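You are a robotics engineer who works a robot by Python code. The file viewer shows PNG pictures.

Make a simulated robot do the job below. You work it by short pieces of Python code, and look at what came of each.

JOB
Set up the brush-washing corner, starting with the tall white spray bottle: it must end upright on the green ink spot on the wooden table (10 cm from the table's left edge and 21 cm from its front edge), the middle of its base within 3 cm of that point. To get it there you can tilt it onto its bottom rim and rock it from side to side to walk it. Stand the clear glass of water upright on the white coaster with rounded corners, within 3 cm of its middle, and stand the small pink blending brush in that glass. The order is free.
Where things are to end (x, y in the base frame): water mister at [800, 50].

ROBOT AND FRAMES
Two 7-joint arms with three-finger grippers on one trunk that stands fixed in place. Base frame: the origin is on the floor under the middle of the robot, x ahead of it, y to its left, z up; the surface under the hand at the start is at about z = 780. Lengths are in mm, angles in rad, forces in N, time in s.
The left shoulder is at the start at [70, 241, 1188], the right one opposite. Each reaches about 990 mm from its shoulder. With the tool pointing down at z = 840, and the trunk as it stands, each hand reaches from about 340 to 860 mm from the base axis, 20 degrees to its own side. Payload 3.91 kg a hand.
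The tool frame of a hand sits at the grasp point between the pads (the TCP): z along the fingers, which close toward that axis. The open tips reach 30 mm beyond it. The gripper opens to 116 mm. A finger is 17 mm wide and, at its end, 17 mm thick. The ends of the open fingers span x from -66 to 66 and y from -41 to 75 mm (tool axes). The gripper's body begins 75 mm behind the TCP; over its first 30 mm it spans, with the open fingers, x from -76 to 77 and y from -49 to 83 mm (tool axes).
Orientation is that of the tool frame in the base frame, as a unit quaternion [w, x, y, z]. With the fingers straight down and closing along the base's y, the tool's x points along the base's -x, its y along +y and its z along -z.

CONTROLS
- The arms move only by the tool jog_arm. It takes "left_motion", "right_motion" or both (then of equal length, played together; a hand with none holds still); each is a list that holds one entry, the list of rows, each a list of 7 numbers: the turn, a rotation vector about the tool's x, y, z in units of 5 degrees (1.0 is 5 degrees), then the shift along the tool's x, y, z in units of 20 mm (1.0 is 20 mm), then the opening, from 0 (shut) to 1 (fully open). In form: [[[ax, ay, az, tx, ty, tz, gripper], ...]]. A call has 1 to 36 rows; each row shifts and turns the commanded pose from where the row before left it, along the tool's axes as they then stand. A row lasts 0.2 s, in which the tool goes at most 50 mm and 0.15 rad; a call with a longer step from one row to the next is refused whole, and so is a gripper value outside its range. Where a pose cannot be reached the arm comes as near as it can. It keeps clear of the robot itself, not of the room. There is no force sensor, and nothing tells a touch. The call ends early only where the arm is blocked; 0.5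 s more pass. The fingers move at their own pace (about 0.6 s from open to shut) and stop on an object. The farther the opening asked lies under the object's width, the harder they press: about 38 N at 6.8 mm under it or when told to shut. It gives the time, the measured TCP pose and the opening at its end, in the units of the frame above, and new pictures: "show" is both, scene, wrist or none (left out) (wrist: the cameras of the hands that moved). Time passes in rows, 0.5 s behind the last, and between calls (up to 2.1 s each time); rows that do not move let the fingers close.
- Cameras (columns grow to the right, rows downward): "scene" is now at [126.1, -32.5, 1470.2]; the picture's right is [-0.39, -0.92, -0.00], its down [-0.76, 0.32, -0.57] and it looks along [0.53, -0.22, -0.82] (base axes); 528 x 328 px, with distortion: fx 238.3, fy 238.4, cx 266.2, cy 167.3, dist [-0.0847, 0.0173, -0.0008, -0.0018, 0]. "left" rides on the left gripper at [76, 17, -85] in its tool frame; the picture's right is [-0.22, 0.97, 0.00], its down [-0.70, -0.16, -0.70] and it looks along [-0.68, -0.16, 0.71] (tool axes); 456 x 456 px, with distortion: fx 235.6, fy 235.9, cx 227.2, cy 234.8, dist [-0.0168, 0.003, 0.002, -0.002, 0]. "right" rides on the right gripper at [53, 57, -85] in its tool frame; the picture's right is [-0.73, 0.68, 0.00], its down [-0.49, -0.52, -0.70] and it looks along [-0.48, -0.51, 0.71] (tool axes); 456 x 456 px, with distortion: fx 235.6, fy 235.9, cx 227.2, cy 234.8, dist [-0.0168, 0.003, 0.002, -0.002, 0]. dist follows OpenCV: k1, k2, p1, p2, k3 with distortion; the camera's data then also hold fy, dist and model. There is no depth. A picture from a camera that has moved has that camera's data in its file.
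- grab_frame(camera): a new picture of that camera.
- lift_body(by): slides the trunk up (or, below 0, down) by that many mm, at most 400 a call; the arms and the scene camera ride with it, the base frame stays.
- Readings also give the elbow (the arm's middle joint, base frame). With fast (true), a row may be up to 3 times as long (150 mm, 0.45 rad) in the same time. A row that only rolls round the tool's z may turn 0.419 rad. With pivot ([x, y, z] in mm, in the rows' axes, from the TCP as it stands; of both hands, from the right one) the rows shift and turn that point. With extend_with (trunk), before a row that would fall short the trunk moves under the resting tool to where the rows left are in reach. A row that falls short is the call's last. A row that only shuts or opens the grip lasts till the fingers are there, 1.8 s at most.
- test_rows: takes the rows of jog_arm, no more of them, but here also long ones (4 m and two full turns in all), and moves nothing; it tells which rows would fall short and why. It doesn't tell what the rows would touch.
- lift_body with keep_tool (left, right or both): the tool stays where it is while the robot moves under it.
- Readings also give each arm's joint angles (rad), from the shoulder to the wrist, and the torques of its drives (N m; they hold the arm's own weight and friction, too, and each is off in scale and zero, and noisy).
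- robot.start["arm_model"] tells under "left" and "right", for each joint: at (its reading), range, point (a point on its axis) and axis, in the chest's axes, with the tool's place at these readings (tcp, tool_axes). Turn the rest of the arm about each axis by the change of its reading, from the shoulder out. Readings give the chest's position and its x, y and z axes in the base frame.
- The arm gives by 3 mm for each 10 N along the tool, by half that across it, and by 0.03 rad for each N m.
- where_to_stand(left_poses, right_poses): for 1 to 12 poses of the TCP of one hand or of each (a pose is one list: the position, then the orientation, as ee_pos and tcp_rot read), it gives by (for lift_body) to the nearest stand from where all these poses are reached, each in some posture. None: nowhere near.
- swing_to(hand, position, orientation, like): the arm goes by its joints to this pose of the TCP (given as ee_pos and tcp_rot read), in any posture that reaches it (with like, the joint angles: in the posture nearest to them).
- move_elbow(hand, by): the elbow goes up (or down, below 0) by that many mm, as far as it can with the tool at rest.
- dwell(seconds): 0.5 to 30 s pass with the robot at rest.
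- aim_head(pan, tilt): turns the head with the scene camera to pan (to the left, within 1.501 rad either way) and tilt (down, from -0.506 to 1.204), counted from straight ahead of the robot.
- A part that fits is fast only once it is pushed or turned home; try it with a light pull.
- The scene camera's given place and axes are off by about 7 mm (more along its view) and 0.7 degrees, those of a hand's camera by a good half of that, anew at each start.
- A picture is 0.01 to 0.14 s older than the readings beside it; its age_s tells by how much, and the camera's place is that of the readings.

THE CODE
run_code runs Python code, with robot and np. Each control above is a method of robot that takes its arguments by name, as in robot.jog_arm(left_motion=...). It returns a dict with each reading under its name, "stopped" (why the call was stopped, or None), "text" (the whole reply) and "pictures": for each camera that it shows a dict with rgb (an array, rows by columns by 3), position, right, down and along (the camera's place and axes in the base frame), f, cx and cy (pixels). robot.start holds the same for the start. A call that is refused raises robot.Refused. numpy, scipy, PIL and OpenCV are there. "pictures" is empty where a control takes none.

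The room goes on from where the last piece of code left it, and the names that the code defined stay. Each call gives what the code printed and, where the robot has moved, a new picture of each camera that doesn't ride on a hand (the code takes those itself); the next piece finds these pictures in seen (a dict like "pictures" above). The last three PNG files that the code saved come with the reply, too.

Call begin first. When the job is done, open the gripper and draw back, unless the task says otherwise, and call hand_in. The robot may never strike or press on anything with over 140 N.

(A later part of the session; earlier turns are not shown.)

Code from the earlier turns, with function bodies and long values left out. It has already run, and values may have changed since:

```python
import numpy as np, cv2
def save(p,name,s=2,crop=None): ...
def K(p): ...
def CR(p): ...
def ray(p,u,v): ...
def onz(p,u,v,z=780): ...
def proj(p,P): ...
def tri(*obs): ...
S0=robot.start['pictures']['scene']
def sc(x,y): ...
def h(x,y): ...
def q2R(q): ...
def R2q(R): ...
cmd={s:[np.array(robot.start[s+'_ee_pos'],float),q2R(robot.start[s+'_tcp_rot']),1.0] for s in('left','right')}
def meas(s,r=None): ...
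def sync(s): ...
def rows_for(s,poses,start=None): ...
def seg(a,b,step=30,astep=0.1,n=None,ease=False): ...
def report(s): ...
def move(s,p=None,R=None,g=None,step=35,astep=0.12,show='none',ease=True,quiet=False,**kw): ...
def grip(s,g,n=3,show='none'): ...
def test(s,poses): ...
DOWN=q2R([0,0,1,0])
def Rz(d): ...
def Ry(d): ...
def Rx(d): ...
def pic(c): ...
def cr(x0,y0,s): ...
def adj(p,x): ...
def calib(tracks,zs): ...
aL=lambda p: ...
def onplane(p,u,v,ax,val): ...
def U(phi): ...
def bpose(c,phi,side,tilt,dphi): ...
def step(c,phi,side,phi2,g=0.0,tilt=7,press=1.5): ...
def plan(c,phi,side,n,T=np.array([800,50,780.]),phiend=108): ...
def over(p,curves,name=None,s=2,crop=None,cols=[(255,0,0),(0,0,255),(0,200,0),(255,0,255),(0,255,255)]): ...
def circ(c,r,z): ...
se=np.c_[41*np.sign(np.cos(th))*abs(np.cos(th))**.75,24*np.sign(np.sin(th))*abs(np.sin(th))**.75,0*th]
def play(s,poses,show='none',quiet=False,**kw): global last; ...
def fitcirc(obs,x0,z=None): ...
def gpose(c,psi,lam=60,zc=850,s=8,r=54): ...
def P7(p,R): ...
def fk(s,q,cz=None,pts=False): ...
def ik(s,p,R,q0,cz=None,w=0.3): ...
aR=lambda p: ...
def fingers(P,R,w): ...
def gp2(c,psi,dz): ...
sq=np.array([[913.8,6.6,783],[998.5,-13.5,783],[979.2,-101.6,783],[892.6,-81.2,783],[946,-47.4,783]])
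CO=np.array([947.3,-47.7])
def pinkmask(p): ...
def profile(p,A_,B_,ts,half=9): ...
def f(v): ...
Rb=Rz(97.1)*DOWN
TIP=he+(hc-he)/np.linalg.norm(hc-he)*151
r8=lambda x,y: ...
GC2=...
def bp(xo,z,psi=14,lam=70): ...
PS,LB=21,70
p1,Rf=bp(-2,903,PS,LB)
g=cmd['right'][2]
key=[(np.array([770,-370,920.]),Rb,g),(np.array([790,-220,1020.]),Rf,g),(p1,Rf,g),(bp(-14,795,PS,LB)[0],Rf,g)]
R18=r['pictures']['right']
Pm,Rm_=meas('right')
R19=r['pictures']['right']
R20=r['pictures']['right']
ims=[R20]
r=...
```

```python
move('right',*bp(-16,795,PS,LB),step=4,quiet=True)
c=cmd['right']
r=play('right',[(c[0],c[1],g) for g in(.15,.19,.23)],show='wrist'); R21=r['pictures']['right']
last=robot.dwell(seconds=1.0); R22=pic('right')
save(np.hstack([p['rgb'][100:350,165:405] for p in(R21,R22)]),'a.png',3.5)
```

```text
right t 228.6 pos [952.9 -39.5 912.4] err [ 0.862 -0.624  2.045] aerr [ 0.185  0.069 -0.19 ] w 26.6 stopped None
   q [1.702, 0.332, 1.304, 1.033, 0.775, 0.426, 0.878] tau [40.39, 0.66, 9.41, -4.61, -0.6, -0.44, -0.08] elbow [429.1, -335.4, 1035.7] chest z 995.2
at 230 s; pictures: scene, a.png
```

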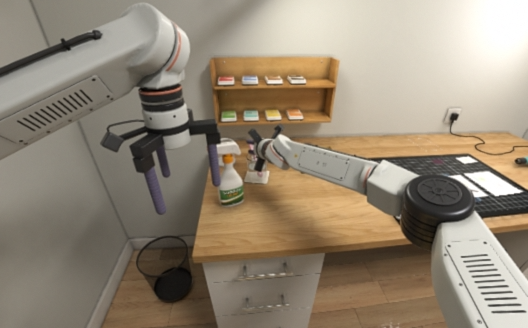

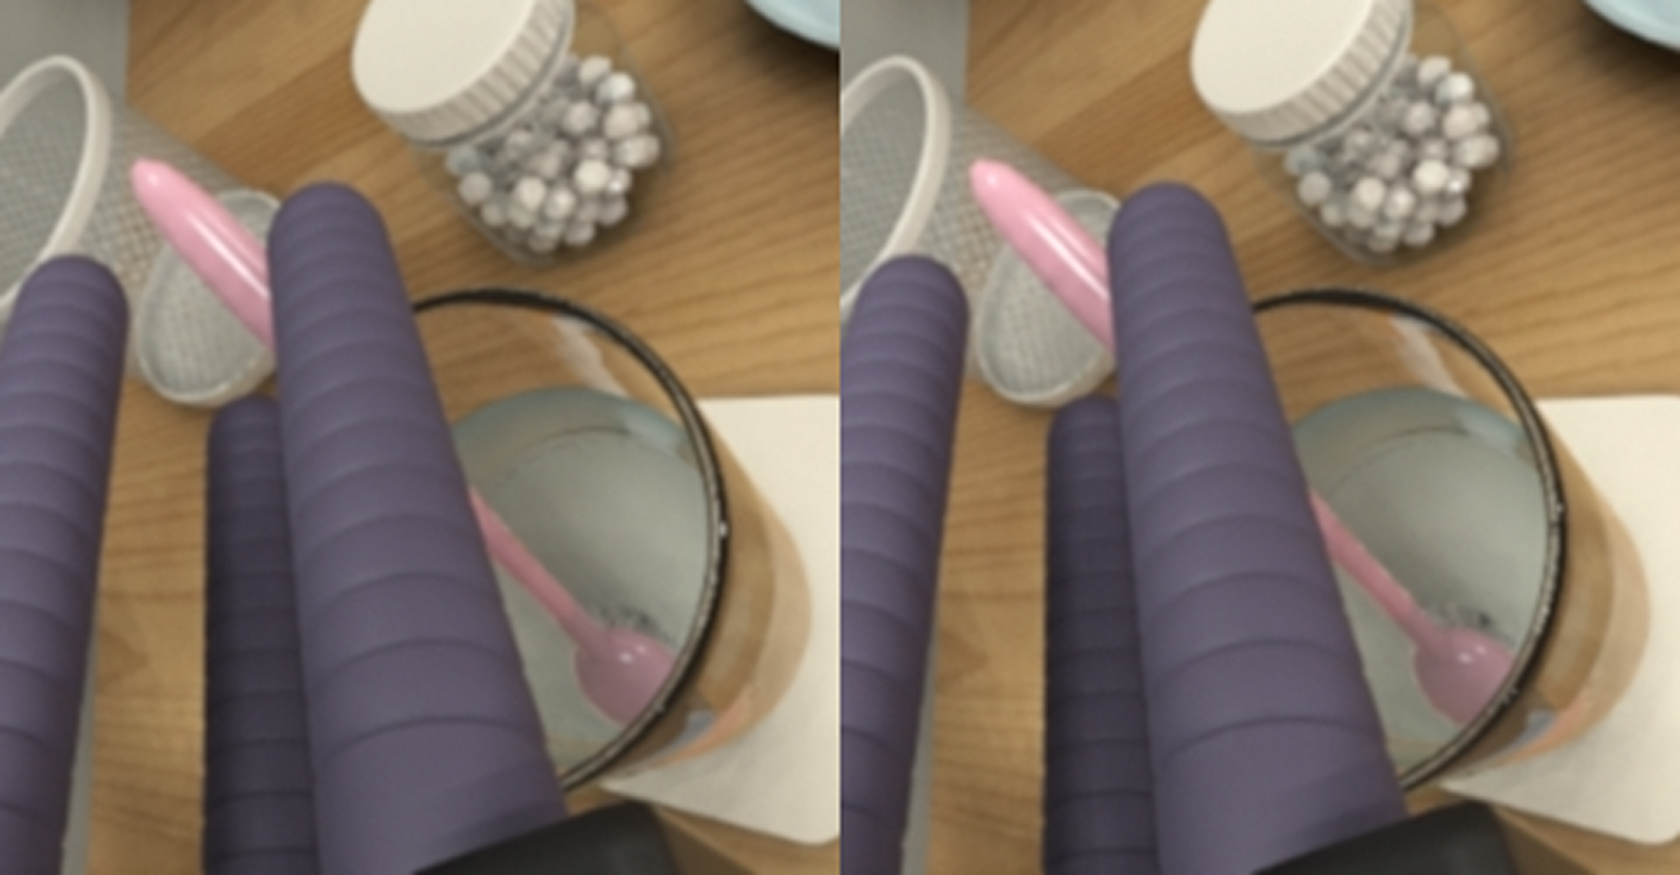

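```python
c=cmd['right']
move('right',c[0]-c[1].apply([0,0,50])+[0,-4,12],step=12,quiet=True)
r=move('right',[850,-130,975],step=22,show='wrist'); F0=r['pictures']['right']
r=move('right',[780,-250,990],Rz(45)*Ry(-62)*Rz(180)*DOWN,g=1.0,step=25,show='wrist'); F1=r['pictures']['right']
over(aR(F0),[circ(GC2,38.8,872.5),circ(GC2,34.5,783),sq],'a.png')
save(F1,'b.png')
robot.aim_head(pan=-0.05,tilt=0.55)
F2=pic('scene');save(F2,'s.png',6,(200,110,360,230))
```

```text
right t 233.9 pos [ 850.7 -129.8  976.1] err [0.7 0.2 1.1] aerr [ 0.277  0.086 -0.125] w 26.6 stopped None
   q [1.874, 0.73, 1.292, 1.574, 0.677, 0.588, 0.915] tau [33.78, -1.18, 11.51, -4.7, -0.67, -0.57, -0.15] elbow [356.3, -464.6, 1075.3] chest z 995.9
right t 236.7 pos [ 782.1 -251.4  989. ] err [ 2.1 -1.4 -1. ] aerr [ 0.38   0.038 -0.2  ] w 116.0 stopped None
   q [1.868, 1.037, 1.41, 1.525, 1.963, 0.757, -0.696] tau [29.76, -3.02, 11.45, -3.29, 0.02, -0.68, -0.05] elbow [276.4, -541.4, 1054.5] chest z 994.9
at 238 s; pictures: scene, a.png, b.png, s.png
```

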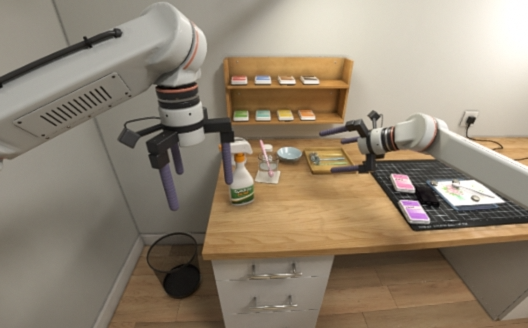

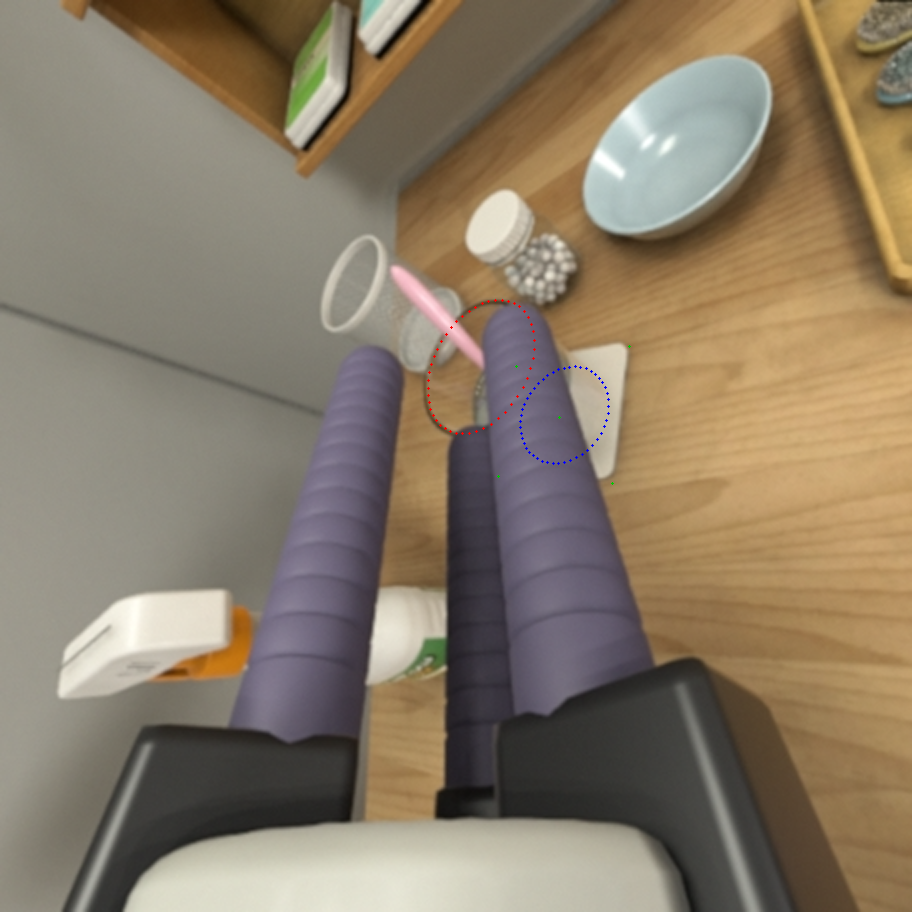

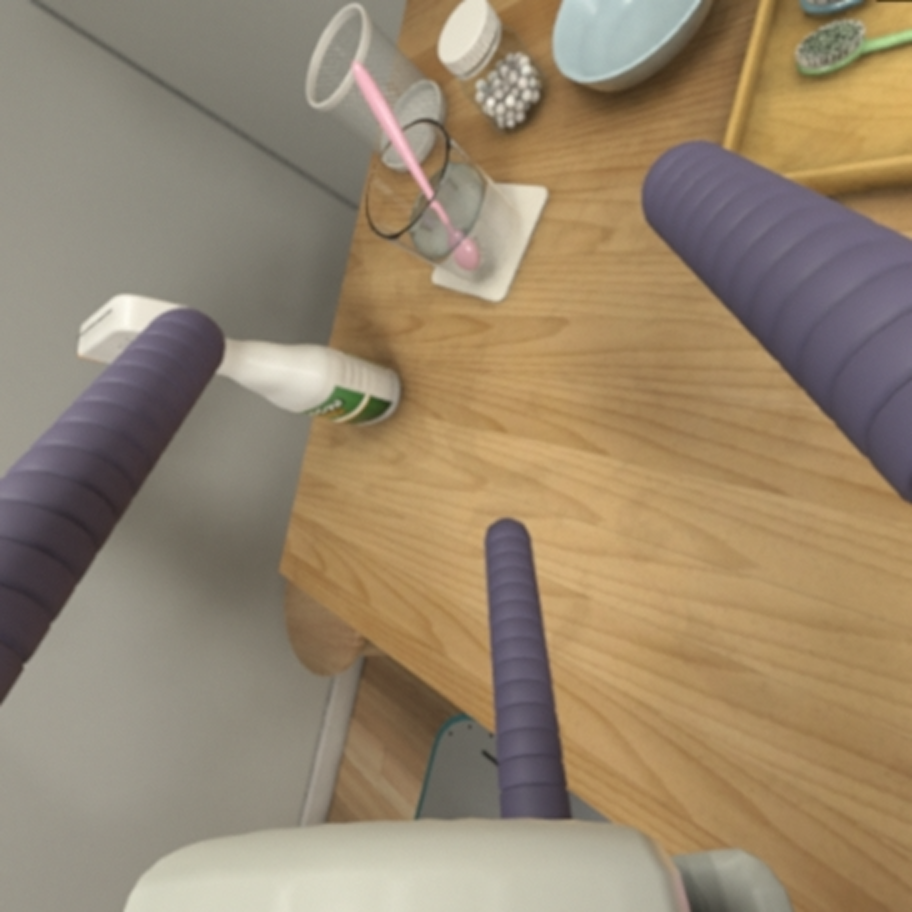

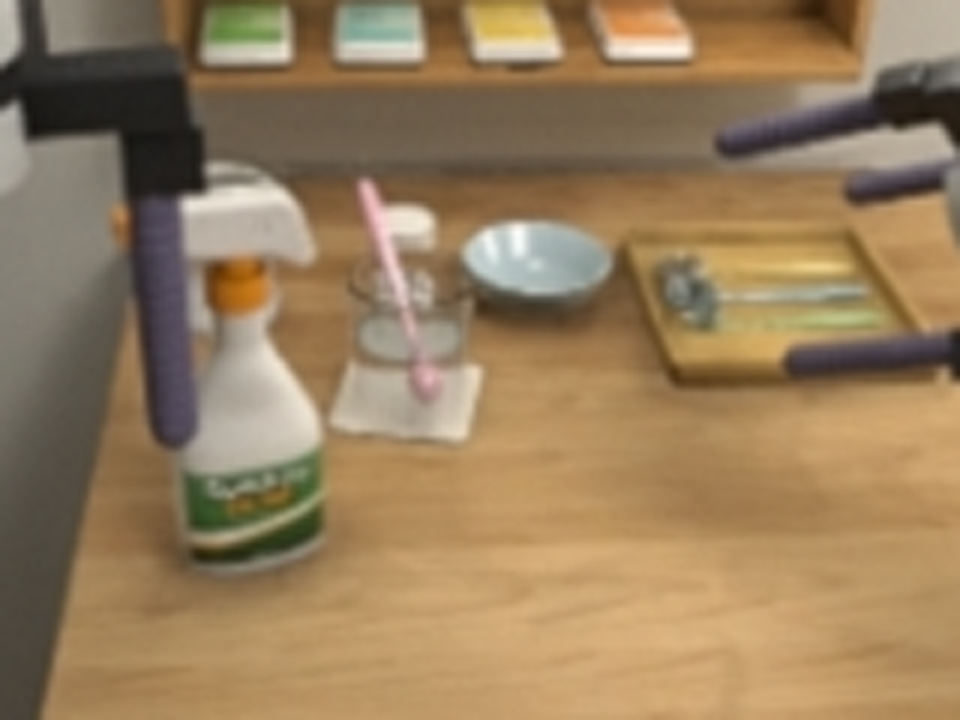

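```python
move('right',[640,-400,1040],Rz(15)*Ry(-55)*Rz(180)*DOWN,step=30)
test('left',[(np.array([590,-10,1080.]),Rz(8)*DOWN,1)])
r=move('left',[590,-10,1080],Rz(8)*DOWN,step=25)
last=robot.dwell(seconds=5); F3=pic('left')
over(aL(F3),[Rz(108.2).apply(se)+[800,50,781],circ(CO,38.8,872.5),circ(CO,34.5,783),circ([800,50],16.5,961)],'a.png',5,(170,170,370,350))
robot.lift_body(by=190); r=robot.aim_head(pan=-0.4,tilt=0.96)
save(np.vstack([S0['rgb'][:220,100:],r['pictures']['scene']['rgb'][:220,100:]]),'s.png',3)
```

```text
right t 240.4 pos [ 640.6 -398.6 1040.1] err [0.6 1.4 0.1] aerr [ 0.335 -0.102  0.062] w 116.0 stopped None
   q [2.3, 1.466, 1.25, 1.976, 1.222, 1.15, 0.003] tau [16.72, -9.08, 10.4, -4.55, -0.39, -0.68, -0.18] elbow [129.5, -606.0, 1030.3] chest z 995.0
every row is in reach
left t 243.5 pos [ 591.   -13.4 1080.5] err [ 1.  -3.4  0.5] aerr [ 0.343  0.024 -0.09 ] w 115.7 stopped None
   q [2.251, 0.23, 1.36, 1.251, -0.18, -2.169, 1.899] tau [25.52, 2.38, 6.49, -4.93, -0.12, 0.08, 0.2] elbow [359.0, 295.4, 1220.1] chest z 996.3
at 253 s; pictures: scene, a.png, s.png
```

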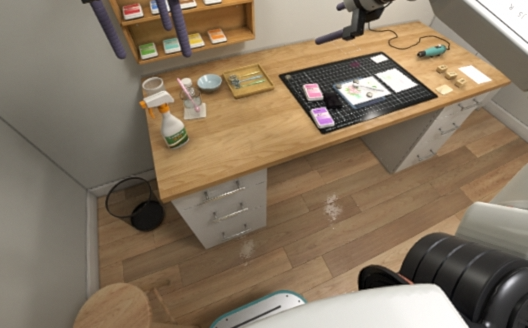

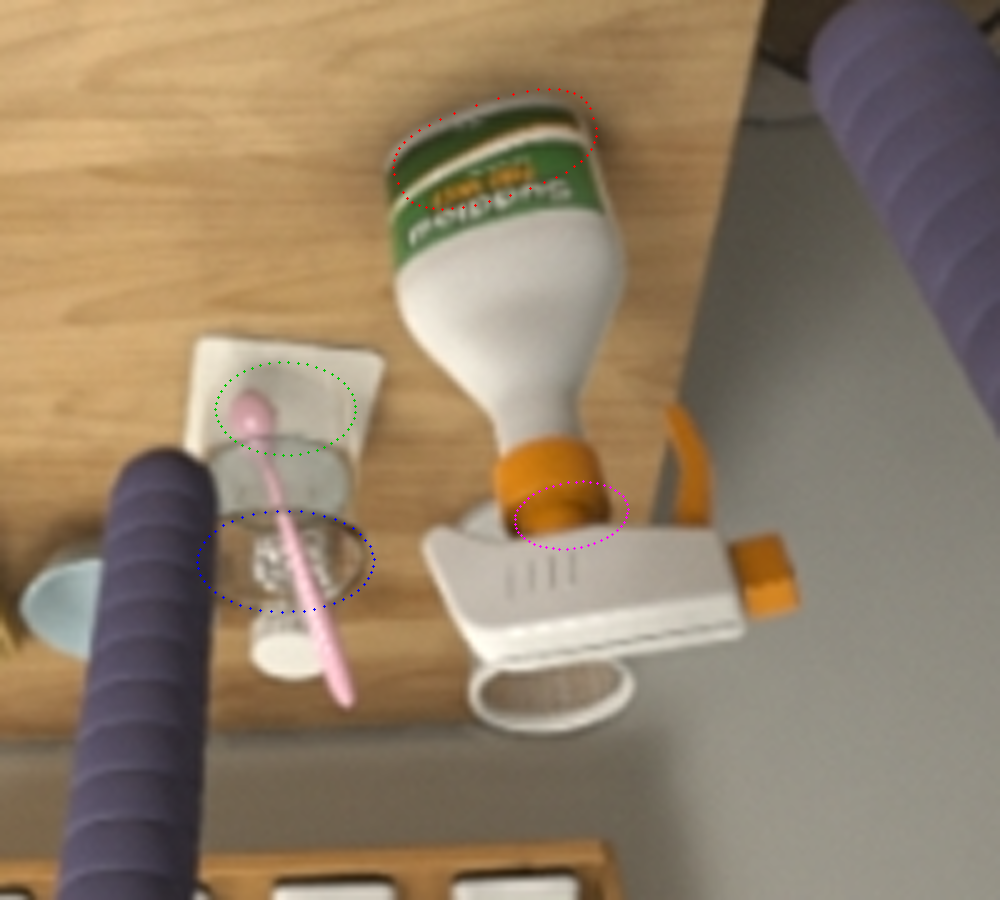

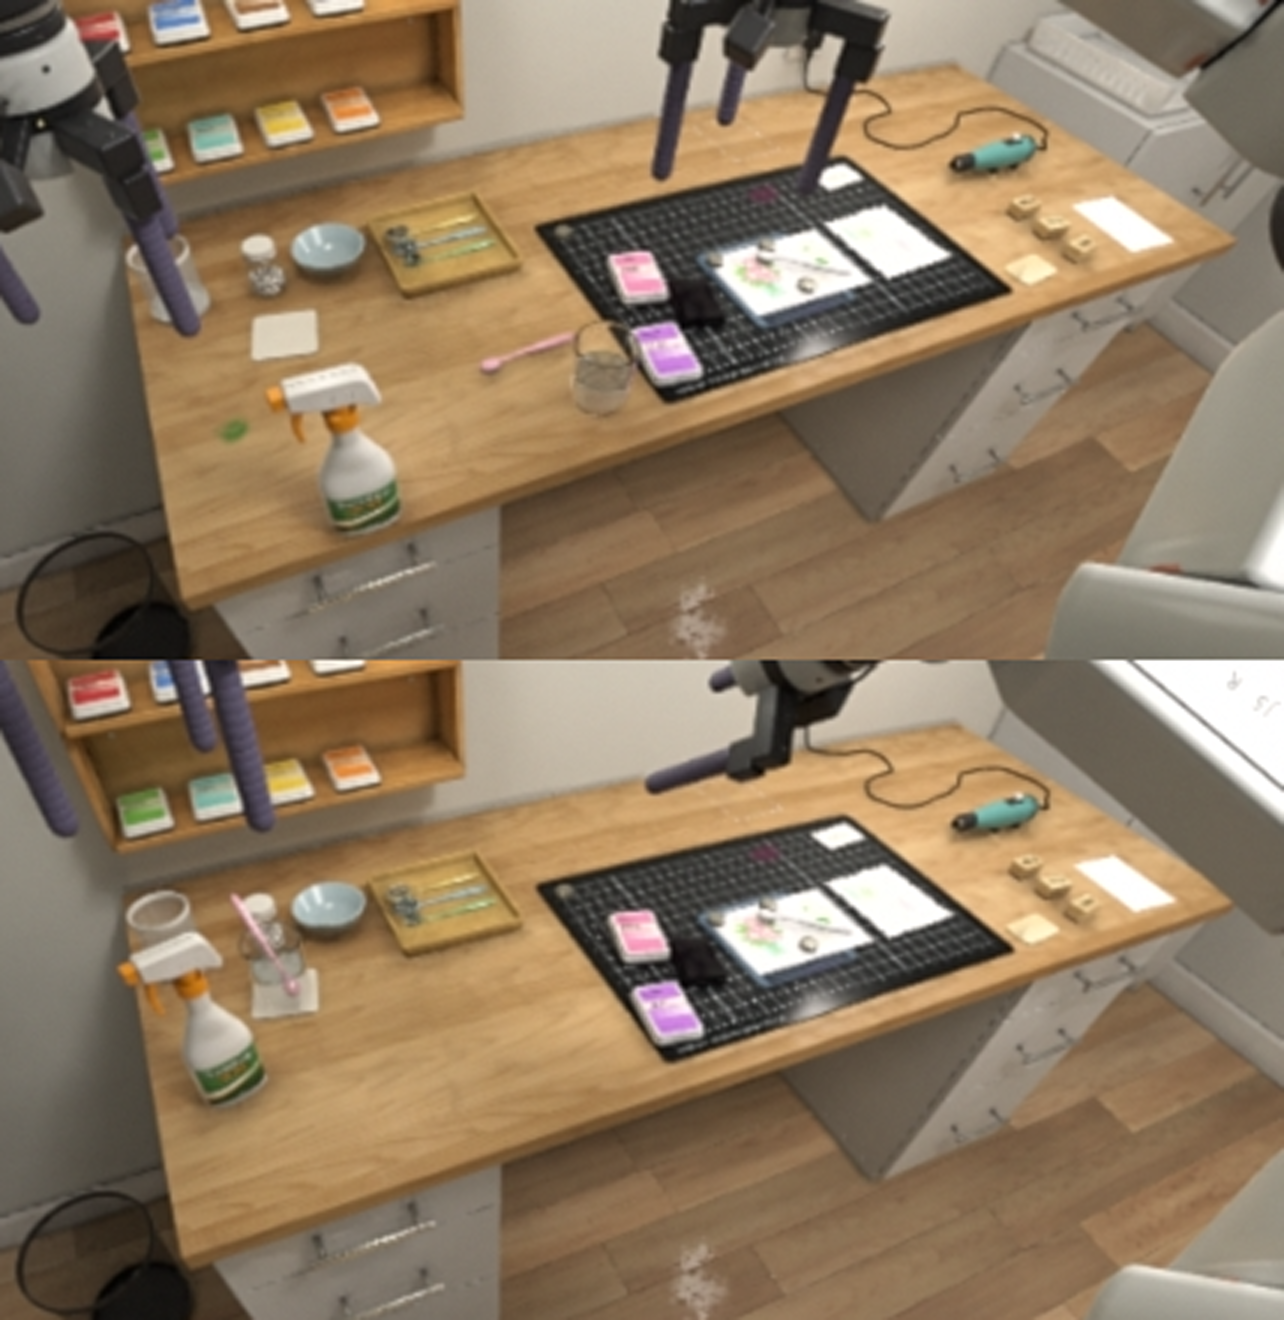

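Request:
hand_in()

```text
Handed in.
```

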